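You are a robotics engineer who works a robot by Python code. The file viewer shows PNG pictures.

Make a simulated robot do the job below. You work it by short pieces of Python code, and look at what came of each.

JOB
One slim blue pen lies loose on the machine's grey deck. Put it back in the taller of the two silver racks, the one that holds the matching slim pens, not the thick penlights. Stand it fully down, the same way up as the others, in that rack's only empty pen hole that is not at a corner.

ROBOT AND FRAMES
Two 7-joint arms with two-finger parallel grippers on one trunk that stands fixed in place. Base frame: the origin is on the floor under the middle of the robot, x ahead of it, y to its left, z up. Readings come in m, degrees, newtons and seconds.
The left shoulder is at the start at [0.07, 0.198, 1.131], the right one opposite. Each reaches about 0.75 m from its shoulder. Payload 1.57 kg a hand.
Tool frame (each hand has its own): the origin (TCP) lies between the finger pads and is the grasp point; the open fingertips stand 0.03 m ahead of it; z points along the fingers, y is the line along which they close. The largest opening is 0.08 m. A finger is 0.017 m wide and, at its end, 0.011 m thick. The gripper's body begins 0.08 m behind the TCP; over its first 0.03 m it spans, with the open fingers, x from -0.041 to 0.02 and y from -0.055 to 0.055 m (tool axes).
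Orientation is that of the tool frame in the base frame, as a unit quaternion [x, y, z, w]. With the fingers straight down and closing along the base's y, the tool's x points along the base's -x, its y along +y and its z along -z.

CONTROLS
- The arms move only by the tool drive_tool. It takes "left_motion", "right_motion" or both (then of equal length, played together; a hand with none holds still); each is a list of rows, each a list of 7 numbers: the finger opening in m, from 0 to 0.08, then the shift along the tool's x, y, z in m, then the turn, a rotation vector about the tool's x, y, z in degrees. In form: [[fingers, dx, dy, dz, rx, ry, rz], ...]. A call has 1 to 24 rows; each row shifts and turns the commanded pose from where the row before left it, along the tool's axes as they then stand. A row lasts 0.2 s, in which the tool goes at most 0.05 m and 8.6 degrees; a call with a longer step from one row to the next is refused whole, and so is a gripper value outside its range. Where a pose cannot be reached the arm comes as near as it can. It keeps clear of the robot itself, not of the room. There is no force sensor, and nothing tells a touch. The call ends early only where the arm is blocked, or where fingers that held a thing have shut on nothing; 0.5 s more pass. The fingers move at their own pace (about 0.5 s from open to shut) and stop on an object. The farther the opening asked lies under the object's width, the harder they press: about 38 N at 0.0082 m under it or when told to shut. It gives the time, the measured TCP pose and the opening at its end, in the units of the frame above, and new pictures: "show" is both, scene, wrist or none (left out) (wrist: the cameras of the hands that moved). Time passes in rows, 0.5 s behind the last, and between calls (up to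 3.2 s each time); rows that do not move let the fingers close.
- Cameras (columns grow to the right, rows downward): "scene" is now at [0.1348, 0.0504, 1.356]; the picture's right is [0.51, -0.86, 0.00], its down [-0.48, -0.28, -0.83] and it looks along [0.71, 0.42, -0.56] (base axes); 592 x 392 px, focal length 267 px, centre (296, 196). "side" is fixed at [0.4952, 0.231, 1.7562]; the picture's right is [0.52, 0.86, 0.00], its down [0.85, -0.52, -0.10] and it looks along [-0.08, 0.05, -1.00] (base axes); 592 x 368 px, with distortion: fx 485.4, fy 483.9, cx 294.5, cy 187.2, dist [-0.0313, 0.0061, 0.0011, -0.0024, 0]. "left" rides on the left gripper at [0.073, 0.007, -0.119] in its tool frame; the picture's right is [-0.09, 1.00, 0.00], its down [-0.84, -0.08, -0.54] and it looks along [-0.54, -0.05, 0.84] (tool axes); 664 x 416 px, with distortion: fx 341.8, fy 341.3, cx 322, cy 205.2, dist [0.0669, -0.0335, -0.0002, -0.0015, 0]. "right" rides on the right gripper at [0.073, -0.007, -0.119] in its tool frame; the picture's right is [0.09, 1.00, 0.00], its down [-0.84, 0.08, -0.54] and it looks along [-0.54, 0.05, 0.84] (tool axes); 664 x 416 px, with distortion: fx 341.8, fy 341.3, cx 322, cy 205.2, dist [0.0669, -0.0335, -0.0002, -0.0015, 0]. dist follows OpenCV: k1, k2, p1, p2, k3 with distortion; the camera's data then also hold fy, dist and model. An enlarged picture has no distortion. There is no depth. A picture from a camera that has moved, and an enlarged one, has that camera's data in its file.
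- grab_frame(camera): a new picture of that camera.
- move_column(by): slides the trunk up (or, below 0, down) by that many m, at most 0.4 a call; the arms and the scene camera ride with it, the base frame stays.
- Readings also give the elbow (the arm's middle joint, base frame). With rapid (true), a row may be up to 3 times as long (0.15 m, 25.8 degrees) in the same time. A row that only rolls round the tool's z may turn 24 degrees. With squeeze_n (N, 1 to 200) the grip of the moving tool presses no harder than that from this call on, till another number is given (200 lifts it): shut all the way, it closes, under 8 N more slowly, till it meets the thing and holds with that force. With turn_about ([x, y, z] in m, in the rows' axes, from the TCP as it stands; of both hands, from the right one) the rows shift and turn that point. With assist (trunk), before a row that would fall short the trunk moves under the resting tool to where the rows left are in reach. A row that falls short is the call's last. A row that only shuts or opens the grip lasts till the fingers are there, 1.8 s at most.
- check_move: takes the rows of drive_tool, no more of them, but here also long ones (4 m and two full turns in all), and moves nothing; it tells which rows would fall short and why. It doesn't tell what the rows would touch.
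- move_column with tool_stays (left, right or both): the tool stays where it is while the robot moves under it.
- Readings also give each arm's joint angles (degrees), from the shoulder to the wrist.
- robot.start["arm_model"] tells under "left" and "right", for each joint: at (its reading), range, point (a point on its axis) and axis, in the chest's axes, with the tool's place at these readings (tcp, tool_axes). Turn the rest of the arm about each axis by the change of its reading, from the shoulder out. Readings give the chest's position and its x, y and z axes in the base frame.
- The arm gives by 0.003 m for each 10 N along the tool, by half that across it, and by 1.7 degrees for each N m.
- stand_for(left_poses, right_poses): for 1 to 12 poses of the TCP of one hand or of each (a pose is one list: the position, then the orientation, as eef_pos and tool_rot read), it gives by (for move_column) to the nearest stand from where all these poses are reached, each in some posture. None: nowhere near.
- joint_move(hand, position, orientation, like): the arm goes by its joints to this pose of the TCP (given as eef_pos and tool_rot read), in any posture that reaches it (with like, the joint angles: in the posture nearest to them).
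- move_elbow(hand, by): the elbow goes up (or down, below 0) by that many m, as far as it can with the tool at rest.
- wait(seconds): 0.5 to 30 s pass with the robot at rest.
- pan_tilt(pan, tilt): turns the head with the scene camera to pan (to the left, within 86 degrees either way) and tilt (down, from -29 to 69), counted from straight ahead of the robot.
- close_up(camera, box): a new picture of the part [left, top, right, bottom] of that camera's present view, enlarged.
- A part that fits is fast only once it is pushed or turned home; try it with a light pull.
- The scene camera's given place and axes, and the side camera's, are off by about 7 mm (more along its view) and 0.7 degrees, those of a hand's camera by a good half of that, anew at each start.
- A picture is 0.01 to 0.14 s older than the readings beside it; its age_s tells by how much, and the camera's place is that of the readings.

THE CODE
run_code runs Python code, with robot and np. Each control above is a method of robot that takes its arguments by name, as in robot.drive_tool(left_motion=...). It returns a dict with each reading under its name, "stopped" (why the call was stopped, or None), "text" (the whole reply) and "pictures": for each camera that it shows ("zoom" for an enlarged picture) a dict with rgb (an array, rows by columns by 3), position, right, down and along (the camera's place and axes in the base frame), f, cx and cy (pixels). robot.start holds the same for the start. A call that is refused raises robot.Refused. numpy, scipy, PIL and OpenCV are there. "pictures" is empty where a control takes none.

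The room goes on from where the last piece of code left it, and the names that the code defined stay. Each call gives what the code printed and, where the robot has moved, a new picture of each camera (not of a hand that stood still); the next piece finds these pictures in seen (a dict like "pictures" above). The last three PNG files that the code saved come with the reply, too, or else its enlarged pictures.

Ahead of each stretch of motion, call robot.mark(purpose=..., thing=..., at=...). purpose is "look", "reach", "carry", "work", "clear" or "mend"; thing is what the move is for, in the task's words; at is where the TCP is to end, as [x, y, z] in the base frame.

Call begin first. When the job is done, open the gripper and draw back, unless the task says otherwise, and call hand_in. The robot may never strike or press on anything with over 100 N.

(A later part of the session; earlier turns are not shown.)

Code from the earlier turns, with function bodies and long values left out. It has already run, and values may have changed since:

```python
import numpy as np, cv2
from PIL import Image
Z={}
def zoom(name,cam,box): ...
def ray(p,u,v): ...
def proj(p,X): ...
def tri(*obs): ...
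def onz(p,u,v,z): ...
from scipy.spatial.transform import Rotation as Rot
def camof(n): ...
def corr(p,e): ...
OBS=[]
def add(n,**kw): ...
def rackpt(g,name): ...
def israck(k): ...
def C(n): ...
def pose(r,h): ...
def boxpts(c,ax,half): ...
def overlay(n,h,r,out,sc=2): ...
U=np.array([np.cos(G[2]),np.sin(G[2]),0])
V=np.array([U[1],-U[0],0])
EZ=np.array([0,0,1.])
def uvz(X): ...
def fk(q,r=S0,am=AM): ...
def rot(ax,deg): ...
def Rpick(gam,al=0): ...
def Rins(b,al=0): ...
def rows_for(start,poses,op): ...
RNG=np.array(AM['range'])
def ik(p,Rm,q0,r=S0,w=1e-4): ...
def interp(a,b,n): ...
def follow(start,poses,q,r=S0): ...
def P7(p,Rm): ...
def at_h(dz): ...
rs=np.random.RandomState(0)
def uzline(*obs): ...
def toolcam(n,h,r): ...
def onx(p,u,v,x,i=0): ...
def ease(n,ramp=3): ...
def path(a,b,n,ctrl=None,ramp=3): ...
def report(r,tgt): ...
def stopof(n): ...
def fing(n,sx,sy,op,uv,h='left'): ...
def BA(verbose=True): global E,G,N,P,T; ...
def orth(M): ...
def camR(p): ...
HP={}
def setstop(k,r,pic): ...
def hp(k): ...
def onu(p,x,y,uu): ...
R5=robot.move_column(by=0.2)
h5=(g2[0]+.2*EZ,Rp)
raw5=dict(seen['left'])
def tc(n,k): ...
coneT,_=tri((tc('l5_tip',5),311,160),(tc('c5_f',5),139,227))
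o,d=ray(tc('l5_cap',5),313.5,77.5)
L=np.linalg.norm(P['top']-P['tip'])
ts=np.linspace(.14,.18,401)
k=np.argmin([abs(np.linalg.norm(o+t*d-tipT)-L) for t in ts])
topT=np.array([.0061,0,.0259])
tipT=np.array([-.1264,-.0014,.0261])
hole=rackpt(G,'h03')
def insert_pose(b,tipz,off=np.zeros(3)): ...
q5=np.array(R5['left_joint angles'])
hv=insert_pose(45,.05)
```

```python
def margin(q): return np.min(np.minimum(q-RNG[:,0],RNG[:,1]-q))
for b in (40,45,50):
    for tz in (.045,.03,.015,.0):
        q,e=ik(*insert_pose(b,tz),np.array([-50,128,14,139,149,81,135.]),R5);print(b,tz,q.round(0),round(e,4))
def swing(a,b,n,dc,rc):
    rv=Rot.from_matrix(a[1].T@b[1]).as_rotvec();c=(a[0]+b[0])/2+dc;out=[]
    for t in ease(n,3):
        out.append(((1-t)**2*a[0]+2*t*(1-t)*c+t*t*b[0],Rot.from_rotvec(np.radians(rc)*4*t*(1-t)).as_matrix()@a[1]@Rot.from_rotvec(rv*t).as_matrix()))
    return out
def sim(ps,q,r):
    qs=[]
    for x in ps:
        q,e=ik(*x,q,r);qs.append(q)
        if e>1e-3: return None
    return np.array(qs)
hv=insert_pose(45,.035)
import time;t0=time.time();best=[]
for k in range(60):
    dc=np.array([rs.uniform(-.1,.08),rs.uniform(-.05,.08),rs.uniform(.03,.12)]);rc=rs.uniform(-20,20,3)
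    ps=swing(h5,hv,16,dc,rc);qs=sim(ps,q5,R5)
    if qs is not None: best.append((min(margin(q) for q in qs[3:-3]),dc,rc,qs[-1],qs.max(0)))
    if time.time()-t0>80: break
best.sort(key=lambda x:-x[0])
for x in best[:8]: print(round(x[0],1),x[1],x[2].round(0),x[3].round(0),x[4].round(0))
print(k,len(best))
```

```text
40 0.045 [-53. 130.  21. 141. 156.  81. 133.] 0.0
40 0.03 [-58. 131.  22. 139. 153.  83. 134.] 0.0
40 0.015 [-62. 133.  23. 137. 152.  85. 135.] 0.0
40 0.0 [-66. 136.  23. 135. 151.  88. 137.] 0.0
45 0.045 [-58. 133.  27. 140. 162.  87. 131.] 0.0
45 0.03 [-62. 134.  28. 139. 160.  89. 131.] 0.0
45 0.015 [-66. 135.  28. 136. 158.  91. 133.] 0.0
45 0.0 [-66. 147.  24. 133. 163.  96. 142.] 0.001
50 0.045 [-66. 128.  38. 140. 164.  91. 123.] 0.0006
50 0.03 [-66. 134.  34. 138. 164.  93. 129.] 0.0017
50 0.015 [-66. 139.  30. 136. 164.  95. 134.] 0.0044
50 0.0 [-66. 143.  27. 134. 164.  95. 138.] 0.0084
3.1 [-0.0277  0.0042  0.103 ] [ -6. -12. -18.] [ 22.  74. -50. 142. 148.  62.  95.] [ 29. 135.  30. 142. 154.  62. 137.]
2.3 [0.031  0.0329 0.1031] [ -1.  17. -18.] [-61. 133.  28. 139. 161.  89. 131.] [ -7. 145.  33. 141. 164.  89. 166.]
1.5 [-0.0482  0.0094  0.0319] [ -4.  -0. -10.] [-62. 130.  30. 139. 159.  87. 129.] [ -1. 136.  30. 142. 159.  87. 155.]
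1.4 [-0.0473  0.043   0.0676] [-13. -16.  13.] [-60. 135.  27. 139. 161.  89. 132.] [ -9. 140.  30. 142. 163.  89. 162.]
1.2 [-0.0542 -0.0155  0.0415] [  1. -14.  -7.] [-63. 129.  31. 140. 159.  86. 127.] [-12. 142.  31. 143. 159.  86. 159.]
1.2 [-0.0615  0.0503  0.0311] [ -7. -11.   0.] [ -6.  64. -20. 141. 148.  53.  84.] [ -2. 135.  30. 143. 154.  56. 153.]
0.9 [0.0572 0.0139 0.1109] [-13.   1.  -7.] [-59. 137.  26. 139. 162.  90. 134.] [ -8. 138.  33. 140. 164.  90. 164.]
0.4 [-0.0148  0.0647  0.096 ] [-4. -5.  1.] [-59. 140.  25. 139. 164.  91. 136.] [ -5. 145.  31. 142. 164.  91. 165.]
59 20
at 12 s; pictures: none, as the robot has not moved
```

```python
desc=[insert_pose(45,-.02),insert_pose(45,-.092)]
t0=time.time()
for dc in ([-.03,0,.10],[-.03,0.02,.07],[-.05,0.02,.07],[-.05,0.02,.10]):
  for rc in ([-6,-12,-18],[-6,-12,-10],[-10,-16,-14],[-3,-8,-14]):
    ps=swing(h5,hv,19,np.array(dc),np.array(rc,float));qs=sim(ps,q5,R5)
    rows=rows_for(h5,ps+desc,0)
    txt=robot.check_move(left_motion=rows)['text']
    print(dc,rc,None if qs is None else (qs[-1].round(0),qs.max(0).round(0),np.abs(np.diff(qs,axis=0)).max().round(0)),round(max(np.linalg.norm(r[4:]) for r in rows),1),txt[:90])
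print(time.time()-t0)
```

```text
[-0.03, 0, 0.1] [-6, -12, -18] (array([ 25.,  75., -52., 142., 148.,  63.,  96.]), array([ 31., 136.,  31., 142., 154.,  63., 138.]), np.float64(15.0)) 8.1 every row is in reach
[-0.03, 0, 0.1] [-6, -12, -10] (array([ -5.,  65., -22., 142., 148.,  54.,  85.]), array([  9., 136.,  30., 142., 156.,  54., 147.]), np.float64(16.0)) 8.0 every row is in reach
[-0.03, 0, 0.1] [-10, -16, -14] (array([ 42.,  76., -70., 141., 148.,  66., 100.]), array([ 48., 136.,  31., 142., 151.,  66., 140.]), np.float64(16.0)) 9.1 every row is in reach
[-0.03, 0, 0.1] [-3, -8, -14] (array([-66., 124.,  34., 140., 156.,  84., 123.]), array([ 10., 136.,  34., 143., 156.,  84., 147.]), np.float64(25.0)) 7.1 every row is in reach
[-0.03, 0.02, 0.07] [-6, -12, -18] (array([-24., -18.,  -8., 135.,  -1., -22., 162.]), array([-18., 136.,  33., 140., 128., -22., 169.]), np.float64(18.0)) 8.1 every row is in reach
[-0.03, 0.02, 0.07] [-6, -12, -10] (array([  1.,  68., -28., 142., 147.,  57.,  89.]), array([ 11., 136.,  31., 142., 154.,  57., 144.]), np.float64(13.0)) 8.0 every row is in reach
[-0.03, 0.02, 0.07] [-10, -16, -14] (array([ 68.,  75., -97., 141., 149.,  70., 104.]), array([ 74., 136.,  31., 142., 162.,  70., 138.]), np.float64(17.0)) 9.1 every row is in reach
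[-0.03, 0.02, 0.07] [-3, -8, -14] (array([ -3.,  66., -24., 142., 148.,  55.,  86.]), array([ 11., 136.,  31., 142., 156.,  55., 143.]), np.float64(16.0)) 7.1 every row is in reach
[-0.05, 0.02, 0.07] [-6, -12, -18] (array([ 49.,  76., -78., 141., 148.,  67., 101.]), array([ 54., 136.,  30., 142., 156.,  67., 137.]), np.float64(15.0)) 8.1 every row is in reach
[-0.05, 0.02, 0.07] [-6, -12, -10] (array([  7.,  71., -34., 142., 147.,  59.,  91.]), array([ 16., 136.,  30., 143., 153.,  59., 144.]), np.float64(14.0)) 8.0 every row is in reach
[-0.05, 0.02, 0.07] [-10, -16, -14] (array([  76.,   74., -105.,  141.,  150.,   71.,  106.]), array([ 82., 136.,  30., 142., 164.,  71., 138.]), np.float64(16.0)) 9.1 every row is in reach
[-0.05, 0.02, 0.07] [-3, -8, -14] (array([  2.,  69., -29., 142., 147.,  57.,  89.]), array([ 15., 136.,  30., 143., 156.,  57., 142.]), np.float64(14.0)) 7.1 every row is in reach
[-0.05, 0.02, 0.1] [-6, -12, -18] (array([ 42.,  76., -70., 141., 148.,  66.,  99.]), array([ 48., 136.,  30., 143., 154.,  66., 137.]), np.float64(16.0)) 8.1 every row is in reach
[-0.05, 0.02, 0.1] [-6, -12, -10] (array([  6.,  70., -32., 142., 147.,  58.,  90.]), array([ 18., 136.,  30., 143., 155.,  58., 144.]), np.float64(14.0)) 8.0 every row is in reach
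[-0.05, 0.02, 0.1] [-10, -16, -14] (array([ 63.,  76., -92., 141., 149.,  69., 103.]), array([ 69., 136.,  30., 143., 160.,  69., 138.]), np.float64(17.0)) 9.1 every row is in reach
[-0.05, 0.02, 0.1] [-3, -8, -14] (array([  1.,  68., -28., 142., 147.,  56.,  88.]), array([ 17., 136.,  30., 143., 157.,  56., 143.]), np.float64(15.0)) 7.1 every row is in reach
11.16511607170105
at 12 s; pictures: scene, side
```

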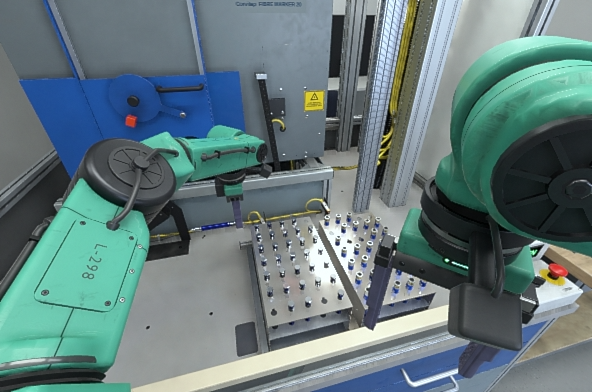

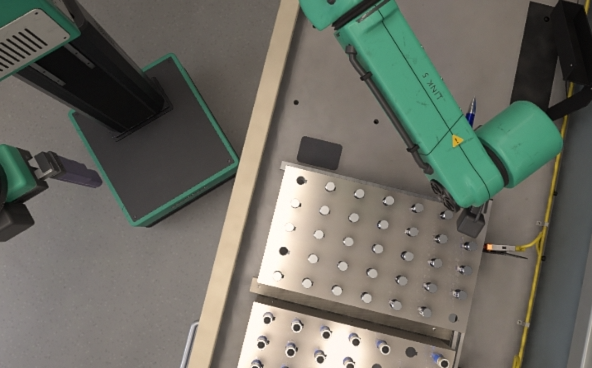

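```python
ps=swing(h5,hv,20,np.array([-.045,.02,.075]),np.array([-6,-12,-13.]));qs=sim(ps,q5,R5)
tips=np.array([uvz(p+Rm@tipT) for p,Rm in ps])
for t_,q in zip(tips,qs): print(t_,q.round(0))
txt=robot.check_move(left_motion=rows_for(h5,ps+desc,0))['text'];print(txt)
if 'every row' in txt and tips[:-4,2].min()>1.003:
    robot.mark(purpose='carry',thing='slim blue pen',at=[float(x) for x in desc[-1][0]])
    R6=robot.drive_tool(left_motion=rows_for(h5,ps,0));report(R6,hv)
```

```text
[ 0.7203 -0.0743  1.0537] [-61. 136.  31.  57. 128. -66. 131.]
[ 0.7126 -0.0685  1.0498] [-53. 131.  27.  69. 126. -60. 134.]
[ 0.7008 -0.058   1.0443] [-42. 123.  22.  81. 123. -54. 137.]
[ 0.6887 -0.0454  1.0392] [-31. 117.  16.  91. 119. -49. 139.]
[ 0.6762 -0.031   1.0348] [-19. 111.   7.  99. 116. -44. 141.]
[ 0.6633 -0.0153  1.0309] [ -6. 110.  -6. 105. 119. -37. 141.]
[0.6499 0.0015 1.0276] [  3. 112. -16. 110. 124. -29. 138.]
[0.6361 0.0191 1.0248] [ 10. 113. -24. 114. 128. -22. 135.]
[0.6221 0.0372 1.0225] [ 16. 113. -30. 119. 132. -15. 133.]
[0.608  0.0558 1.0206] [ 21. 113. -36. 123. 135.  -9. 131.]
[0.594  0.0746 1.0188] [ 24. 113. -40. 127. 137.  -2. 130.]
[0.5801 0.0934 1.0171] [ 25. 113. -43. 131. 139.   6. 129.]
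[0.5666 0.1123 1.0154] [ 23. 112. -43. 134. 142.  14. 127.]
[0.5537 0.131  1.0135] [ 22. 109. -42. 137. 145.  22. 123.]
[0.5414 0.1496 1.0113] [ 20. 106. -41. 139. 149.  30. 118.]
[0.5299 0.1679 1.0086] [ 19. 100. -41. 141. 152.  38. 112.]
[0.5193 0.1857 1.0053] [ 18.  92. -42. 142. 153.  46. 106.]
[0.5097 0.2031 1.0014] [ 18.  83. -43. 142. 151.  54. 100.]
[0.5038 0.2143 0.9983] [ 17.  77. -44. 142. 149.  59.  96.]
[0.5011 0.2198 0.9966] [ 17.  73. -45. 142. 148.  61.  94.]
every row is in reach
None
t: 16.2
left_eef_pos: [0.4817, 0.1987, 1.1248]
left_tool_rot: [0.707, 0.001, 0.707, 0.007]
left_opening: 0.0141
left_joint angles: [10.0, 72.9, -37.3, 142.7, 147.5, 60.0, 92.7]
left_elbow: [0.1067, 0.431, 1.2096]
right_eef_pos: [0.329, 0.0265, 1.2647]
right_tool_rot: [0.0, 1.0, 0.0, -0.001]
right_opening: 0.08
right_joint angles: [125.4, 20.8, -83.4, 110.9, 127.9, -94.9, 93.7]
right_elbow: [0.2653, -0.2602, 1.4339]
left joints allow a turn about the tool's z of: [270.0, -120.0]
trunk travel left (down, up): [-0.864, 0.076]
chest position: [0.0023, 0.002, 1.2905]
chest axes: [[1.0, 0.0, -0.002], [0.0, 1.0, -0.0007], [0.002, 0.0007, 1.0]]
head pan, tilt: [30.6, 33.9]
pos err uvz [-0.0014 -0.002   0.0017] rot err uvz [-0.0936  0.0324 -0.4212]
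at 16 s; pictures: scene, left, side
```

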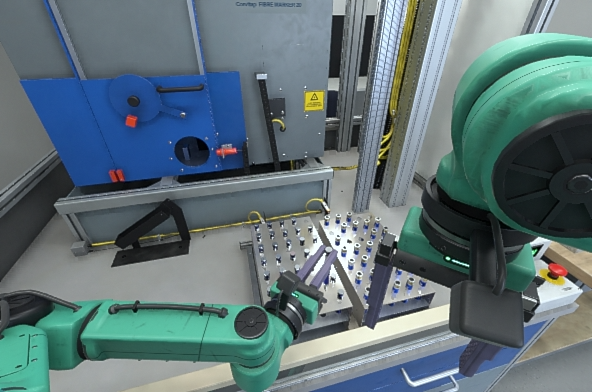

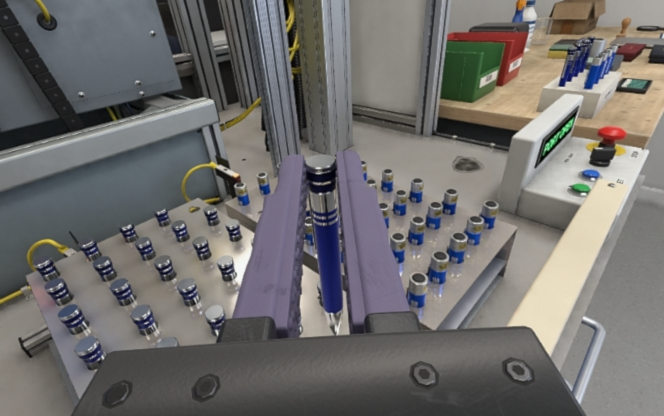

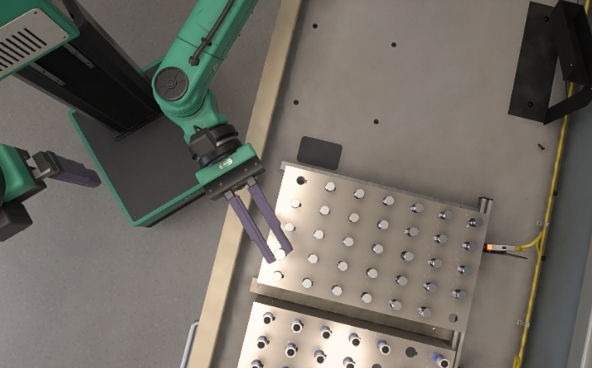

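```python
Z['l6']=seen['left'];raw6=dict(seen['left'])
zoom('s6_cap','side',[258,235,308,285])
zoom('c6_pen','scene',[295,240,365,320])
zoom('l6_pen','left',[250,140,400,345])
```

```text
s6_cap {'f': 3607.5, 'cx': 381.0, 'cy': -356.7, 'rgb': (373, 592, 3)}
c6_pen {'f': 1310.2, 'cx': 129.4, 'cy': -215.6, 'rgb': (392, 592, 3)}
l6_pen {'f': 696.2, 'cx': 325.8, 'cy': 132.6, 'rgb': (415, 664, 3)}
at 16 s; pictures: s6_cap.png, c6_pen.png, l6_pen.png
```

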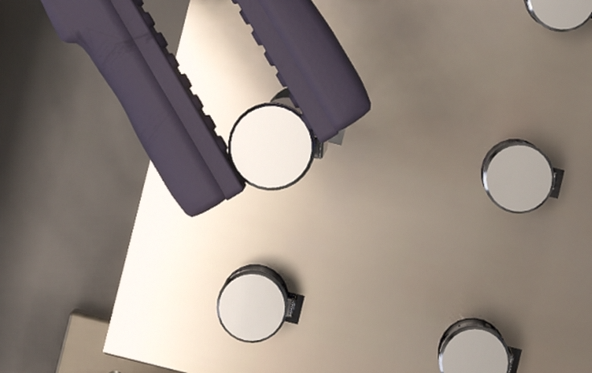

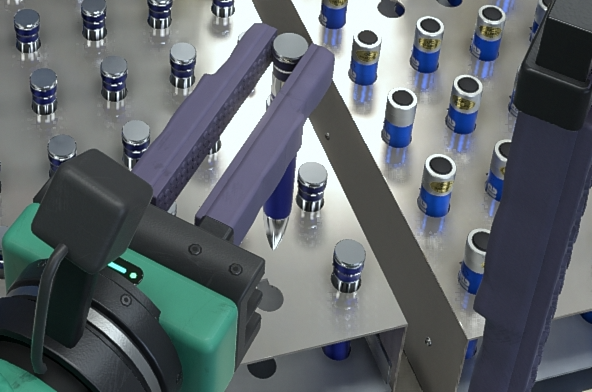

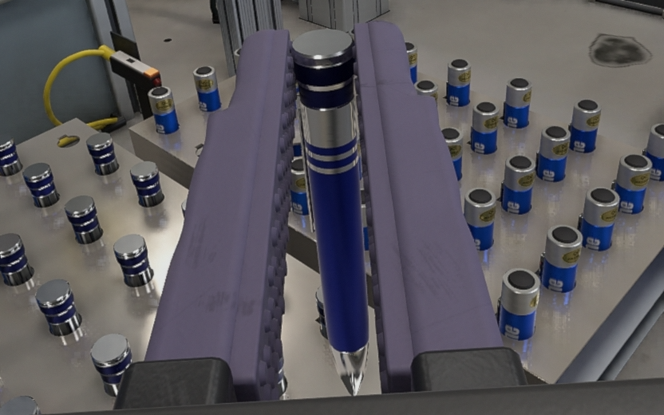

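```python
zoom('l6_rack','left',[20,195,260,375])
zoom('l6_tip','left',[300,285,370,345])
zoom('r6_pen','right',[380,130,580,300])
```

```text
l6_rack {'f': 799.1, 'cx': 744.2, 'cy': 23.7, 'rgb': (415, 664, 3)}
l6_tip {'f': 2403.9, 'cx': 240.5, 'cy': -559.9, 'rgb': (415, 664, 3)}
r6_pen {'f': 837.6, 'cx': -47.8, 'cy': 183.7, 'rgb': (415, 664, 3)}
at 16 s; pictures: l6_rack.png, l6_tip.png, r6_pen.png
```

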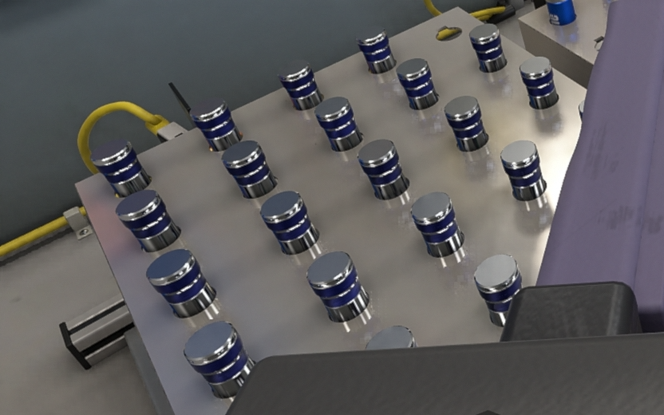

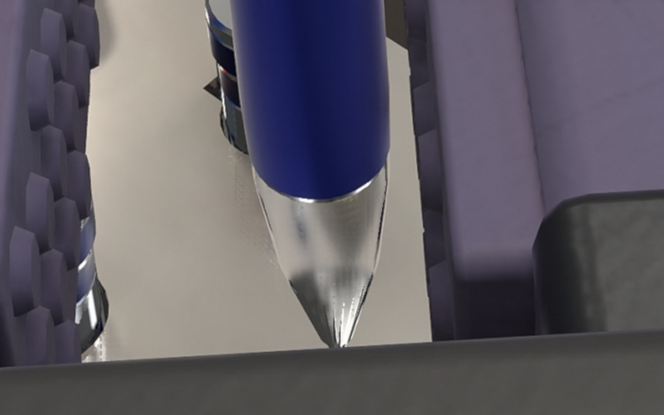

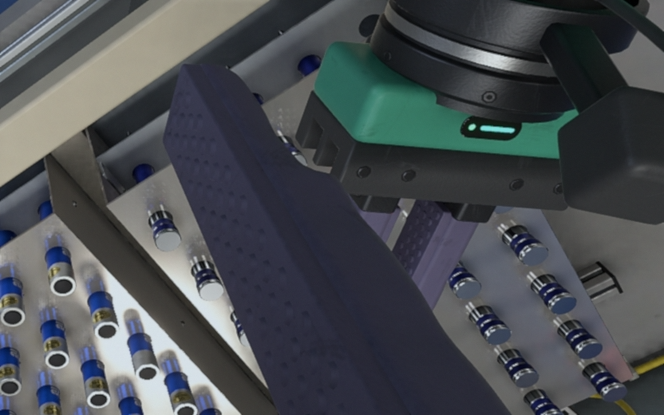

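```python
zoom('s6_clip','side',[271,245,293,264])
zoom('l6_clip','left',[295,180,350,260])
zoom('c6_tip','scene',[315,272,355,312])
```

```text
s6_clip {'f': 7525.9, 'cx': 489.6, 'cy': -859.8, 'rgb': (373, 592, 3)}
l6_clip {'f': 1773.2, 'cx': 329.2, 'cy': 130.5, 'rgb': (415, 664, 3)}
c6_tip {'f': 2620.3, 'cx': -86.2, 'cy': -744.8, 'rgb': (392, 592, 3)}
at 16 s; pictures: s6_clip.png, l6_clip.png, c6_tip.png
```

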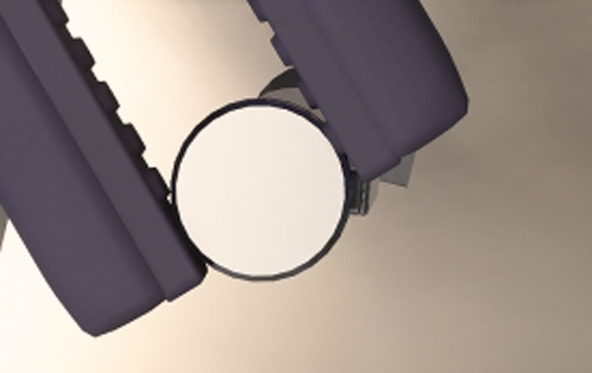

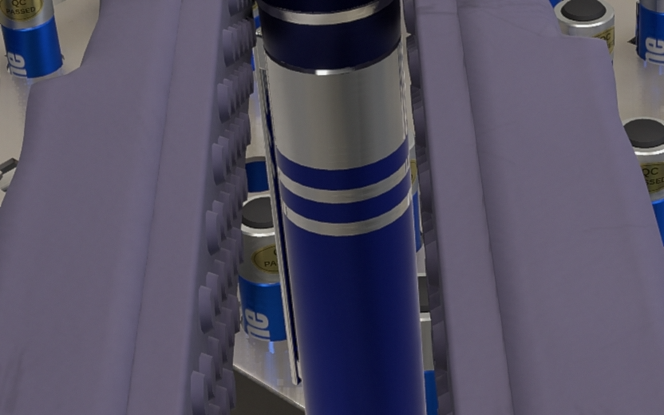

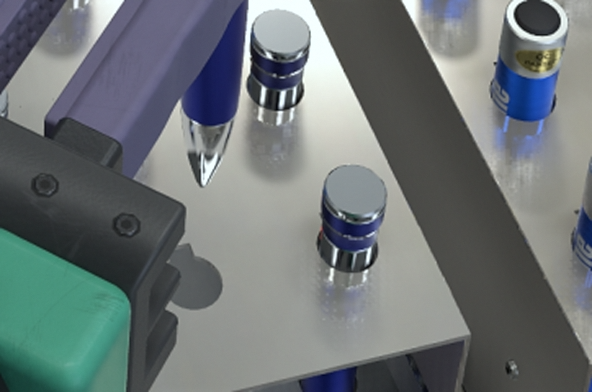

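```python
a=cv2.resize(Z['s6_clip']['rgb'][140:250,310:420],None,fx=6,fy=6,interpolation=cv2.INTER_CUBIC)
b=cv2.resize(Z['s5_clip']['rgb'][150:260,280:390],None,fx=6,fy=6,interpolation=cv2.INTER_CUBIC)
Image.fromarray((255*(np.hstack([a,b])/255.)**.6).astype('uint8')).save('cmp.png')
setstop(6,R6,raw6)
add('l6_rack',h64=(448,33),t63=(373,37),t62=(294,69),t61=(207,108),t60=(114,151),t54=(485,31),t53=(413,67),t52=(333,106),t51=(242,151),t50=(138,204),t44=(536,65),t43=(461,106),t42=(377,151),t41=(282,205),t40=(171,266),t33=(519,153),t32=(432,206),t31=(331,268),t30=(211,341),t22=(497,271))
add('c6_tip',t04=(354,187),t13=(280,29),FR=(470,335))
add('c6_pen',t04=(349,250.5),t13=(312,171.5))
add('s6_cap',t04=(251,309),t13=(517,178))
add('s6_clip',ptop=(260,190));add('c6_pen',ptop=(290,46));add('l6_pen',ptop=(322.5,42))
BA()
for n in('c6_pen',):
    for k in ('t22','t23','t32','t21','t31','t11','t12','h03'): print(k,proj(C(n),rackpt(G,k)))
hole=rackpt(G,'h03');print('hole',uvz(hole))
ptip,_=tri((C('l6_tip'),342,360),(C('c6_tip'),203,187.5));print('tip',uvz(ptip-hole),_)
pc,_=tri((C('l6_tip'),320,156),(C('c6_tip'),208,106));print('cone',uvz(pc-hole),_)
print('top',uvz(P['ptop']-hole),np.linalg.norm(P['ptop']-ptip))
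p,Rm=hp(6);print(Rm.T@(P['ptop']-p),Rm.T@(ptip-p),'hand-cmd',uvz(p-hv[0]))
```

```text
rms 12.426130638541464
 big c_hole FR [491. 208.] [0.8303 2.285 ]
 big c_rack t04 [358. 212.] [-0.1556 -2.2758]
 big l_pen cone [420. 129.] [ 2.7131 -0.7651]
 big l5 t60 [203.  46.] [ 2.8332 -0.923 ]
 big l6_rack h64 [448.  33.] [2.3565 1.5637]
 big l6_rack t63 [373.  37.] [-2.9445 -4.1106]
 big l6_rack t60 [114. 151.] [-3.5223  0.9388]
 big c6_tip t04 [354. 187.] [ 2.5942 -0.4693]
 big c6_tip t13 [280.  29.] [-183.3167   37.218 ]
 big c6_pen t13 [312.  171.5] [-91.0281  18.3781]
 big s6_cap t04 [251. 309.] [ 0.2533 -2.3414]
 big c6_pen ptop [290.  46.] [ 1.1144 -2.6692]
 big l_ftip left [177. 286.] [ 0.332  -4.1632]
 big l_ftip2 left [435. 260.] [1.0336 3.1447]
scene [-0.0027 -0.0057  0.0084] [ 0.3133 -0.1711 -0.1309]
side [ 0.0003 -0.0004 -0.006 ] [ 0.0028 -0.1685  0.1037]
left [-0.0009 -0.     -0.0043] [ 0.2183  0.4844 -0.2172]
right [ 0.0005 -0.0009  0.0069] [ 0.1097 -0.1539  0.2064]
G [0.5095 0.1985 0.7868 0.0489 0.04   0.9619 0.9833 0.9064] 45.08107391745459 sd [0.0006 0.0005 0.0016 0.0001 0.0001 0.0007 0.0006 0.0008]
T [0.0084 0.0007 0.0292] [0.0001 0.0001 0.0006]
('left', 0) [ 0.0002 -0.0002  0.0009] [ 0.0584 -0.0049  0.1391]
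('left', 1) [-0.0007  0.0001  0.0003] [0.0126 0.0035 0.0131]
('left', 2) [-0.0001  0.0002 -0.0006] [-0.0287  0.0303 -0.0651]
('left', 5) [ 0.0003 -0.0001 -0.0004] [-0.0065 -0.0185 -0.0112]
('left', 6) [ 0.0001 -0.      0.    ] [ 0.1519 -0.0204 -0.0104]
('right', 0) [ 0.     -0.     -0.0001] [-0.0051  0.0122 -0.0348]
('scene', 0) [-0.0003  0.     -0.0003] [ 0.0852 -0.0074 -0.0544]
('scene', 1) [ 0.0001 -0.0002  0.0001] [-0.0062 -0.0268 -0.0329]
('scene', 2) [ 0.0004 -0.     -0.0001] [ 0.017   0.0004 -0.0342]
('scene', 6) [-0.      0.0002  0.0004] [-0.092   0.0216  0.1913]
FL [0.4709 0.0807 0.9618] [0.0005 0.0005 0.0007]
FR [0.4713 0.2783 0.9612] [0.0007 0.0006 0.0008]
barA [0.4553 0.0759 0.8585] [0.0007 0.0008 0.0018]
barB [0.4555 0.0596 0.8513] [0.0007 0.0008 0.0019]
cone [ 0.7208 -0.0485  0.8569] [0.0004 0.0005 0.0008]
dh1 [ 0.6122 -0.0583  0.849 ] [0.0005 0.0004 0.0009]
ptop [0.5001 0.2179 1.1309] [0.0007 0.0005 0.0006]
scr2 [0.8003 0.0672 0.8596] [0.0011 0.0009 0.0013]
tip [ 0.721  -0.0776  0.8559] [0.0004 0.0005 0.0008]
top [0.7214 0.0549 0.859 ] [0.0004 0.0008 0.0029]
wall2 [0.6447 0.0791 0.9162] [0.0006 0.0005 0.0008]
t22 [137.9181 128.0778]
t23 [210.6241 113.983 ]
t32 [116.0646  62.1011]
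t21 [ 63.4813 142.5082]
t31 [45.4512 75.0002]
t11 [ 83.7248 218.3031]
t12 [162.4208 202.0526]
h03 [268.6427 295.4764]
hole [0.5009 0.2193 0.9619]
tip [0.0007 0.0008 0.0333] [0.0002, 0.0002]
cone [-0.0001 -0.0003  0.0643] [0.0005, 0.0005]
top [-0.0008 -0.0014  0.169 ] 0.13574530457259373
[0.0057 0.0001 0.026 ] [-0.13   -0.0006  0.0285] hand-cmd [-0.0008 -0.0021  0.0021]
at 16 s; pictures: cmp.png
```

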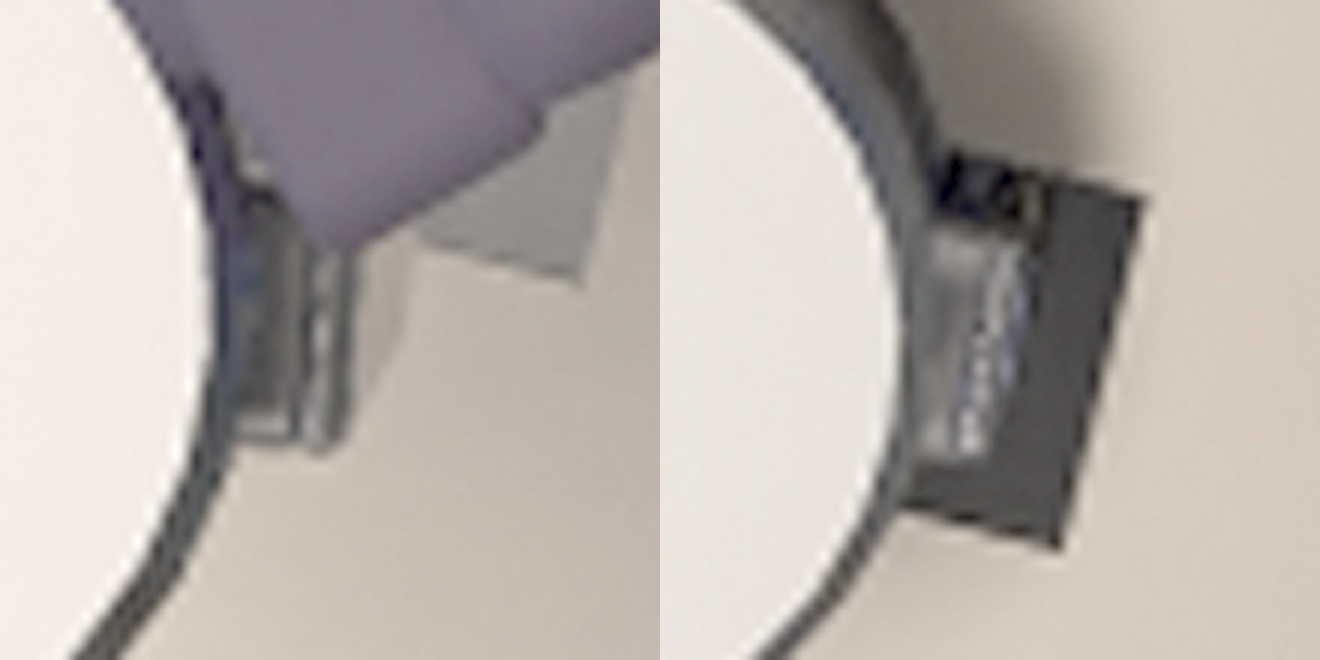

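```python
OBS[:]=[(n,'t14',uv) if (n.startswith('c6') and k=='t13') else (n,k,uv) for n,k,uv in OBS if (n,k)!=('l6_rack','t63')]
BA()
hole=rackpt(G,'h03');print('hole',uvz(hole), 'side',uvz(onz(C('s_hole'),244,149.5,G[5])),proj(C('c6_tip'),hole))
def at_dist(c,x,y,X,L):
    o,d=ray(c,x,y);b=d@(X-o);return o+d*(b+np.sqrt(b*b-(X-o)@(X-o)+L*L))
top=P['ptop'];print('top',uvz(top-hole))
L=np.linalg.norm(P['top']-P['tip']);Lc=np.linalg.norm(P['top']-P['cone']);print(L,Lc)
print('tip scene',uvz(at_dist(C('c6_tip'),203,187.5,top,L)-hole))
print('tip wrist',uvz(at_dist(C('l6_tip'),342,360,top,L)-hole))
print('cone scene',uvz(at_dist(C('c6_tip'),208,106,top,Lc)-hole))
print('cone wrist',uvz(at_dist(C('l6_tip'),320,156,top,Lc)-hole))
p,Rm=hp(6);print('old model top',uvz(p+Rm@topT-hole),'tip',uvz(p+Rm@(tipT+[0,.0014,.0003])-hole))
```

```text
rms 0.8327171528887259
 big c_rack t04 [358. 212.] [-0.1491 -2.4003]
 big l_pen cone [420. 129.] [ 2.6997 -0.7382]
 big l5 t60 [203.  46.] [ 2.8208 -0.9047]
 big l6_rack t60 [114. 151.] [-3.7086  0.9151]
 big s6_cap t04 [251. 309.] [ 0.3005 -2.3729]
 big c6_pen ptop [290.  46.] [-0.5112 -2.514 ]
 big l_ftip left [177. 286.] [ 0.3055 -4.1269]
 big l_ftip2 left [435. 260.] [1.0387 3.1638]
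scene [-0.0029 -0.0051  0.0086] [ 0.3654 -0.1214 -0.033 ]
side [ 0.0001  0.0006 -0.0058] [ 0.0589 -0.1474  0.0794]
left [-0.001  -0.0003 -0.0042] [ 0.142   0.4958 -0.2145]
right [ 0.0003 -0.0008  0.0068] [ 0.1105 -0.1646  0.1791]
G [0.5097 0.1985 0.7871 0.0489 0.04   0.9616 0.9831 0.906 ] 45.10032723953896 sd [0.0006 0.0005 0.0016 0.0001 0.0001 0.0007 0.0006 0.0008]
T [0.0084 0.0007 0.0293] [0.0001 0.0001 0.0006]
('left', 0) [ 0.0003 -0.0002  0.0007] [0.0706 0.0018 0.1212]
('left', 1) [-0.0007  0.0001  0.0003] [0.0118 0.0049 0.0133]
('left', 2) [-0.0001  0.0001 -0.0005] [-0.0265  0.0316 -0.0651]
('left', 5) [ 0.0003 -0.     -0.0005] [-0.0111 -0.0254 -0.0043]
('left', 6) [-0.      0.      0.0001] [ 0.1456  0.0005 -0.0025]
('right', 0) [ 0.      0.     -0.0001] [-0.0075  0.0121 -0.0326]
('scene', 0) [-0.0005  0.0002 -0.0001] [ 0.0413 -0.0142  0.0128]
('scene', 1) [ 0.0001 -0.0002  0.0001] [-0.0197 -0.0132 -0.0045]
('scene', 2) [ 0.0003  0.0001 -0.0002] [0.0032 0.0109 0.0096]
('scene', 6) [0.0002 0.     0.0002] [-0.0148  0.0044 -0.012 ]
FL [0.471  0.0807 0.9614] [0.0005 0.0005 0.0007]
FR [0.4714 0.2786 0.961 ] [0.0007 0.0006 0.0008]
barA [0.4555 0.0759 0.8582] [0.0007 0.0008 0.0018]
barB [0.4557 0.0596 0.851 ] [0.0007 0.0008 0.0019]
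cone [ 0.7208 -0.0484  0.8571] [0.0004 0.0005 0.0008]
dh1 [ 0.6122 -0.0583  0.8491] [0.0005 0.0004 0.0009]
ptop [0.5002 0.2183 1.1309] [0.0007 0.0005 0.0006]
scr2 [0.8006 0.0674 0.8595] [0.0011 0.0009 0.0013]
tip [ 0.721  -0.0775  0.8562] [0.0004 0.0005 0.0008]
top [0.7214 0.0549 0.8594] [0.0004 0.0008 0.0029]
wall2 [0.6448 0.0792 0.916 ] [0.0006 0.0005 0.0008]
hole [0.501  0.2194 0.9616] side [0.5011 0.2194 0.9616] [190.5935 279.8723]
top [-0.0008 -0.0012  0.1693]
0.1324194008786103 0.10335716950613393
tip scene [-0.0016  0.0003  0.0369]
tip wrist [-0.0011 -0.0007  0.0369]
cone scene [-0.0014 -0.0004  0.066 ]
cone wrist [-0.0006 -0.0008  0.066 ]
old model top [-0.001  -0.0016  0.1698] tip [-0.0014 -0.0003  0.0373]
at 16 s; pictures: none, as the robot has not moved
```

```python
p,Rm=hp(6)
topT=Rm.T@(hole-.0008*U-.0012*V+.1693*EZ-p);tipT=Rm.T@(hole-.0013*U-.0001*V+.0369*EZ-p);print(topT,tipT)
def cmd_for(true_tgt,true_now,cmd_now):
    return cmd_now[0]+true_tgt[0]-true_now[0], true_tgt[1]@true_now[1].T@cmd_now[1]
t7=insert_pose(37.5,-.010);c7=cmd_for(t7,hp(6),hv)
ps=path(hv,c7,7)
fin=cmd_for(insert_pose(37.5,-.09),hp(6),hv)
txt=robot.check_move(left_motion=rows_for(hv,ps+[fin],0))['text'];print(txt)
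if 'every row' in txt:
    robot.mark(purpose='carry',thing='slim blue pen',at=[float(x) for x in fin[0]])
    R7=robot.drive_tool(left_motion=rows_for(hv,ps,0));report(R7,c7)
    zoom('s7_clip','side',[271,243,293,262])
    zoom('c7_pen','scene',[300,255,360,315])
    zoom('l7_rack','left',[0,150,260,340])
```

```text
[0.0056 0.0001 0.0263] [-0.1268  0.      0.0267]
every row is in reach
None
t: 18.1
left_eef_pos: [0.4828, 0.2011, 1.0787]
left_tool_rot: [0.709, -0.043, 0.702, 0.046]
left_opening: 0.0141
left_joint angles: [5.0, 73.3, -40.7, 136.2, 134.1, 50.1, 103.4]
left_elbow: [0.0998, 0.435, 1.2038]
right_eef_pos: [0.3291, 0.0267, 1.2647]
right_tool_rot: [0.0, 1.0, 0.0, -0.001]
right_opening: 0.08
right_joint angles: [125.4, 20.8, -83.4, 110.9, 127.9, -94.9, 93.7]
right_elbow: [0.2662, -0.2635, 1.434]
left joints allow a turn about the tool's z of: [280.0, -120.0]
trunk travel left (down, up): [-0.864, 0.076]
chest position: [0.0023, 0.0022, 1.2905]
chest axes: [[1.0, 0.0, -0.0021], [0.0, 1.0, -0.0009], [0.0021, 0.0009, 1.0]]
head pan, tilt: [30.6, 33.9]
pos err uvz [-0.0022 -0.0019  0.0024] rot err uvz [ 0.1219 -0.3008 -0.0303]
s7_clip {'f': 7525.9, 'cx': 489.6, 'cy': -828.9, 'rgb': (373, 592, 3)}
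c7_pen {'f': 1746.9, 'cx': 73.9, 'cy': -385.5, 'rgb': (392, 592, 3)}
l7_rack {'f': 752.6, 'cx': 739.2, 'cy': 121.1, 'rgb': (415, 664, 3)}
at 18 s; pictures: scene, left, side, s7_clip.png, c7_pen.png, l7_rack.png
```

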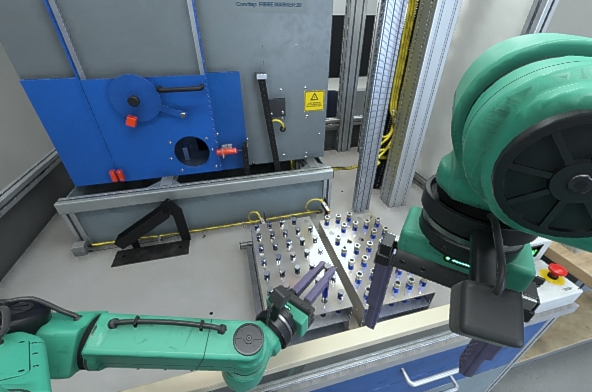

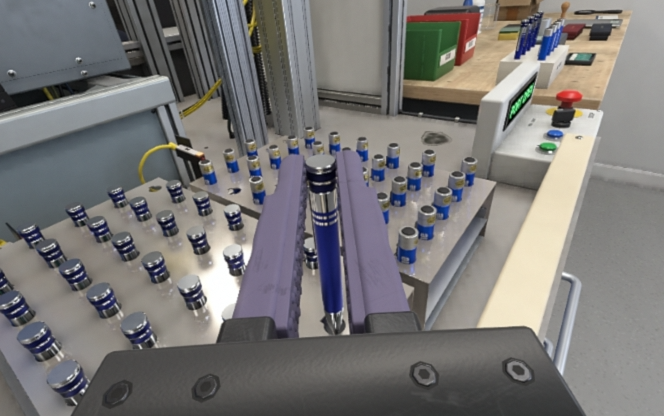

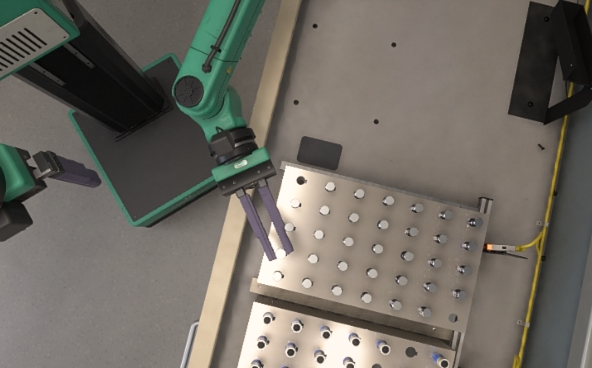

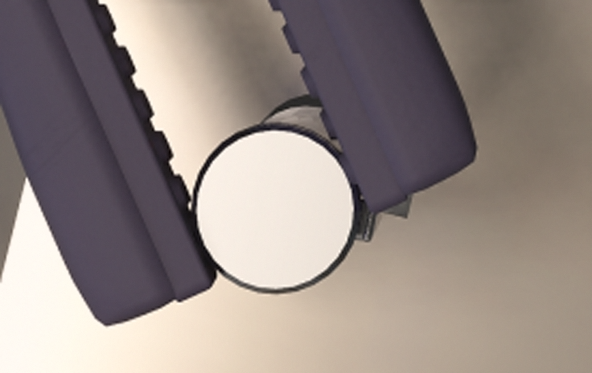

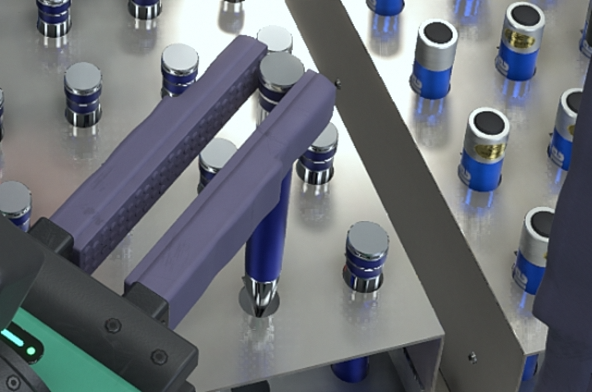

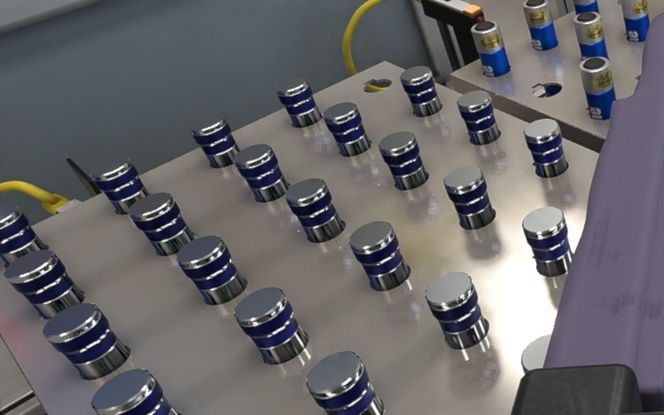

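```python
Z['l7']=seen['left'];raw7=dict(seen['left'])
zoom('l7_tip','left',[300,285,370,345])
zoom('c7_tip','scene',[312,285,340,309])
setstop(7,R7,raw7)
print('top by side',uvz(onz(C('s7_clip'),275.5,209.5,hole[2]+.1224)-hole))
p,Rm=HP[7];print('model',uvz(p+Rm@topT-hole),uvz(p+Rm@tipT-hole))
print(proj(C('c7_tip'),hole),proj(C('c7_tip'),hole-.01*EZ),proj(C('c7_tip'),hole+.019*EZ),proj(C('c7_tip'),hole+.001*U),proj(C('c7_tip'),hole+.001*V))
print(proj(C('l7_tip'),hole),proj(C('l7_tip'),hole-.01*EZ),proj(C('l7_tip'),hole+.019*EZ),proj(C('l7_tip'),hole+.001*U),proj(C('l7_tip'),hole+.001*V))
print('top scene',proj(C('c7_pen'),hole+.1224*EZ),proj(C('c7_pen'),hole))
```

```text
l7_tip {'f': 2403.9, 'cx': 240.5, 'cy': -559.9, 'rgb': (415, 664, 3)}
c7_tip {'f': 4278.1, 'cx': -184.0, 'cy': -1420.0, 'rgb': (392, 592, 3)}
top by side [-0.0007 -0.0002  0.1224]
model [-0.0004 -0.0007  0.1221] [-0.0013 -0.0011 -0.0103]
[269.4699 252.1432] [265.5827 293.5834] [277.0472 171.3637] [267.2222 246.3623] [275.9025 250.6708]
[337.171  275.2478] [343.2178 340.6896] [324.8559 141.9669] [328.7368 270.3667] [343.2156 268.0092]
top scene [281.0323  63.1385] [259.0678 297.2954]
at 18 s; pictures: l7_tip.png, c7_tip.png
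```

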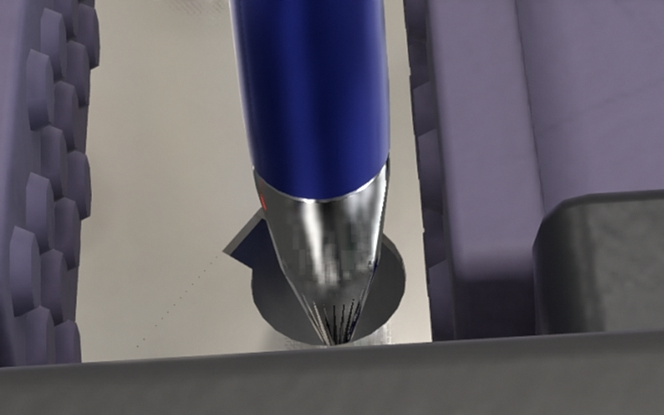

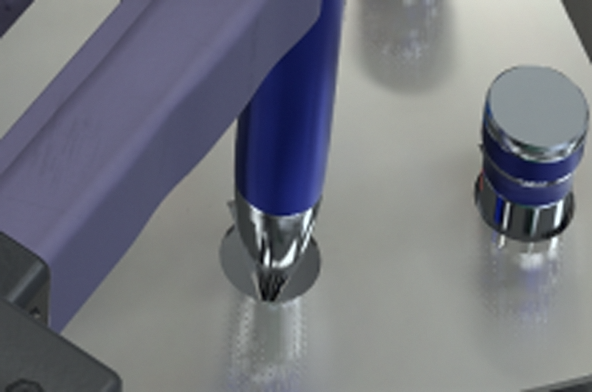

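```python
def rail_clear(tgt,r,cmd_now):
    qn=np.array(r['left_joint angles']);b=fk(qn,r)[0]-cmd_now[0]
    q,e=follow((cmd_now[0]+b,cmd_now[1]),[(tgt[0]+b,tgt[1])],qn,r)[0]
    p,RR,pts=fk(q,r);off=np.array(r['left_eef_pos'])-fk(qn,r)[0]
    q2=q.copy();q2[5]+=1;a=Rot.from_matrix(fk(q2,r)[1]@RR.T).as_rotvec();a/=np.linalg.norm(a)
    e1=RR[:,2];e2=np.cross(a,e1);th=np.linspace(0,2*np.pi,36)
    parts={'wrist':[pts[5]+s*a+rr*(np.cos(t)*e1+np.sin(t)*e2) for s,rr in((-.042,.022),(-.037,.036),(0,.036),(.04,.036),(.087,.036)) for t in th],
     'ring':[p+RR@[.036*np.cos(t),.036*np.sin(t),z] for z in(-.125,-.15,-.175) for t in th],
     'box':[p+RR@[-.042,y,z] for y in(-.019,0,.019) for z in np.linspace(-.085,-.13,6)]}
    out={}
    for k,v in parts.items():
        X=np.array([uvz(x+off) for x in v]);du=np.maximum(0,np.maximum(.389-X[:,0],X[:,0]-.425));out[k]=round(float(np.min(np.hypot(du,np.maximum(0,X[:,2]-.9495)))),4)
    return q.round(0),out,round(float((p+off)[2]-hole[2]),4)
corr7=.0008*U+.0002*V
for dz in(.076,.08,.083): print(rail_clear((c7[0]+corr7-dz*EZ,c7[1]),R7,c7))
c8=(c7[0]+corr7-.055*EZ,c7[1])
ps=[(c7[0]+corr7*min(1,t*5)-.055*t*EZ,c7[1]) for t in ease(9,2)]
robot.mark(purpose='carry',thing='slim blue pen',at=[float(x) for x in fin[0]])
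R8=robot.drive_tool(left_motion=rows_for(c7,ps,0));report(R8,c8)
zoom('s8_clip','side',[271,243,293,262])
zoom('c8_pen','scene',[295,270,355,330])
zoom('l8_clip','left',[285,190,365,290])
```

```text
(array([  2.,  62., -47., 123., 116.,  47., 111.]), {'wrist': 0.0169, 'ring': 0.0179, 'box': 0.0116}, 0.0411)
(array([  2.,  61., -47., 122., 115.,  47., 112.]), {'wrist': 0.0135, 'ring': 0.0139, 'box': 0.0076}, 0.0371)
(array([  1.,  61., -47., 121., 114.,  47., 112.]), {'wrist': 0.0108, 'ring': 0.0109, 'box': 0.0046}, 0.0341)
None
t: 20.2
left_eef_pos: [0.4827, 0.2019, 1.0243]
left_tool_rot: [0.708, -0.043, 0.704, 0.045]
left_opening: 0.0141
left_joint angles: [1.6, 64.9, -44.6, 126.8, 120.8, 47.8, 108.6]
left_elbow: [0.0905, 0.4148, 1.1668]
right_eef_pos: [0.3289, 0.0268, 1.2647]
right_tool_rot: [0.0, 1.0, 0.0, -0.001]
right_opening: 0.08
right_joint angles: [125.4, 20.8, -83.4, 110.9, 127.9, -94.9, 93.7]
right_elbow: [0.2662, -0.2635, 1.434]
left joints allow a turn about the tool's z of: [290.0, -130.0]
trunk travel left (down, up): [-0.864, 0.076]
chest position: [0.0022, 0.0022, 1.2905]
chest axes: [[1.0, 0.0, -0.002], [0.0, 1.0, -0.0009], [0.002, 0.0009, 1.0]]
head pan, tilt: [30.6, 33.9]
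pos err uvz [-0.0025 -0.0028  0.003 ] rot err uvz [-0.0065 -0.0787  0.0557]
s8_clip {'f': 7525.9, 'cx': 489.6, 'cy': -828.9, 'rgb': (373, 592, 3)}
c8_pen {'f': 1746.9, 'cx': 106.5, 'cy': -483.5, 'rgb': (392, 592, 3)}
l8_clip {'f': 1420.6, 'cx': 319.4, 'cy': 63.3, 'rgb': (415, 664, 3)}
at 20 s; pictures: scene, left, side, s8_clip.png, c8_pen.png, l8_clip.png
```

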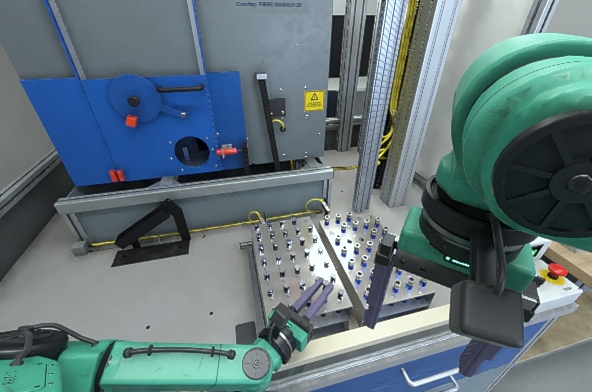

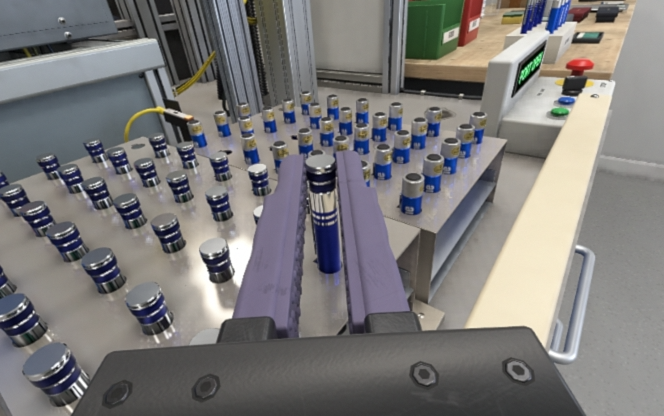

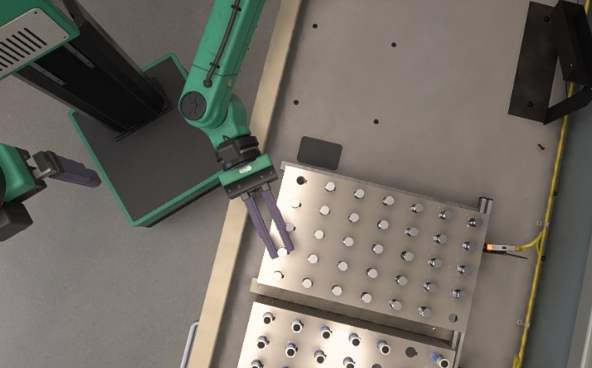

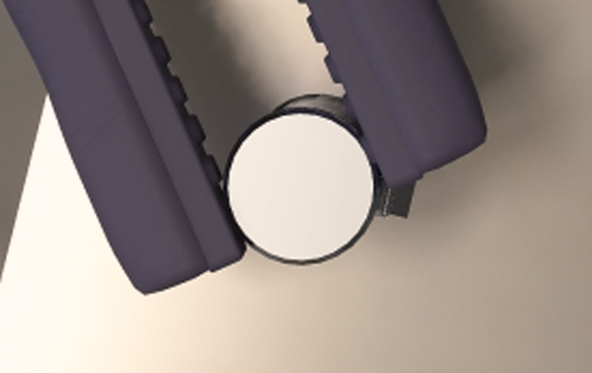

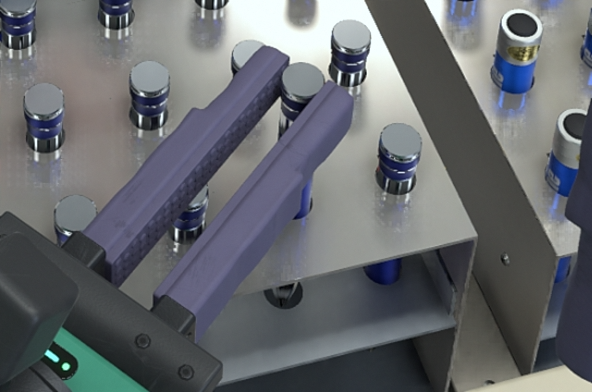

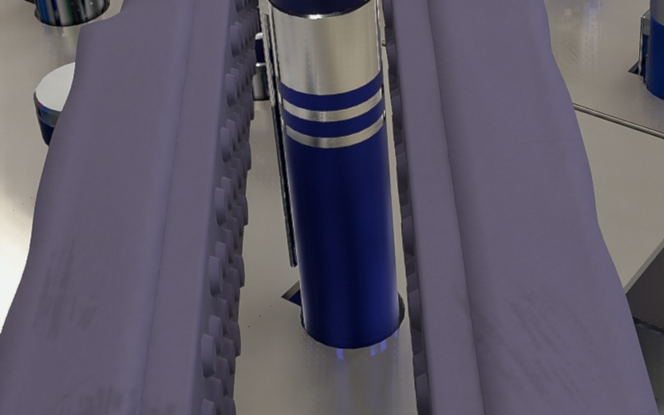

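```python
c9=(c8[0]-.026*EZ,c8[1])
robot.mark(purpose='carry',thing='slim blue pen',at=[float(x) for x in c9[0]])
R9=robot.drive_tool(left_motion=rows_for(c8,path(c8,c9,6,ramp=2),0));report(R9,c9)
zoom('s9_clip','side',[271,243,293,262])
zoom('c9_pen','scene',[270,275,360,350])
zoom('l9_clip','left',[280,140,370,250])
```

```text
None
t: 21.7
left_eef_pos: [0.4841, 0.2017, 0.9971]
left_tool_rot: [0.708, -0.042, 0.704, 0.045]
left_opening: 0.0141
left_joint angles: [0.8, 60.6, -46.3, 121.5, 114.5, 46.8, 111.9]
left_elbow: [0.09, 0.4059, 1.1517]
right_eef_pos: [0.3289, 0.0267, 1.2647]
right_tool_rot: [0.0, 1.0, 0.0, -0.001]
right_opening: 0.08
right_joint angles: [125.4, 20.8, -83.4, 110.9, 127.9, -94.9, 93.7]
right_elbow: [0.2662, -0.2635, 1.434]
left joints allow a turn about the tool's z of: [290.0, -130.0]
trunk travel left (down, up): [-0.864, 0.076]
chest position: [0.0022, 0.0022, 1.2905]
chest axes: [[1.0, 0.0, -0.0019], [0.0, 1.0, -0.0009], [0.0019, 0.0009, 1.0]]
head pan, tilt: [30.6, 33.9]
pos err uvz [-0.0017 -0.0016  0.0018] rot err uvz [-0.0599 -0.1393  0.1367]
s9_clip {'f': 7525.9, 'cx': 489.6, 'cy': -828.9, 'rgb': (373, 592, 3)}
c9_pen {'f': 1397.5, 'cx': 196.7, 'cy': -412.9, 'rgb': (392, 592, 3)}
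l9_clip {'f': 1290.2, 'cx': 320.5, 'cy': 245.8, 'rgb': (415, 664, 3)}
at 22 s; pictures: scene, left, side, s9_clip.png, c9_pen.png, l9_clip.png
```

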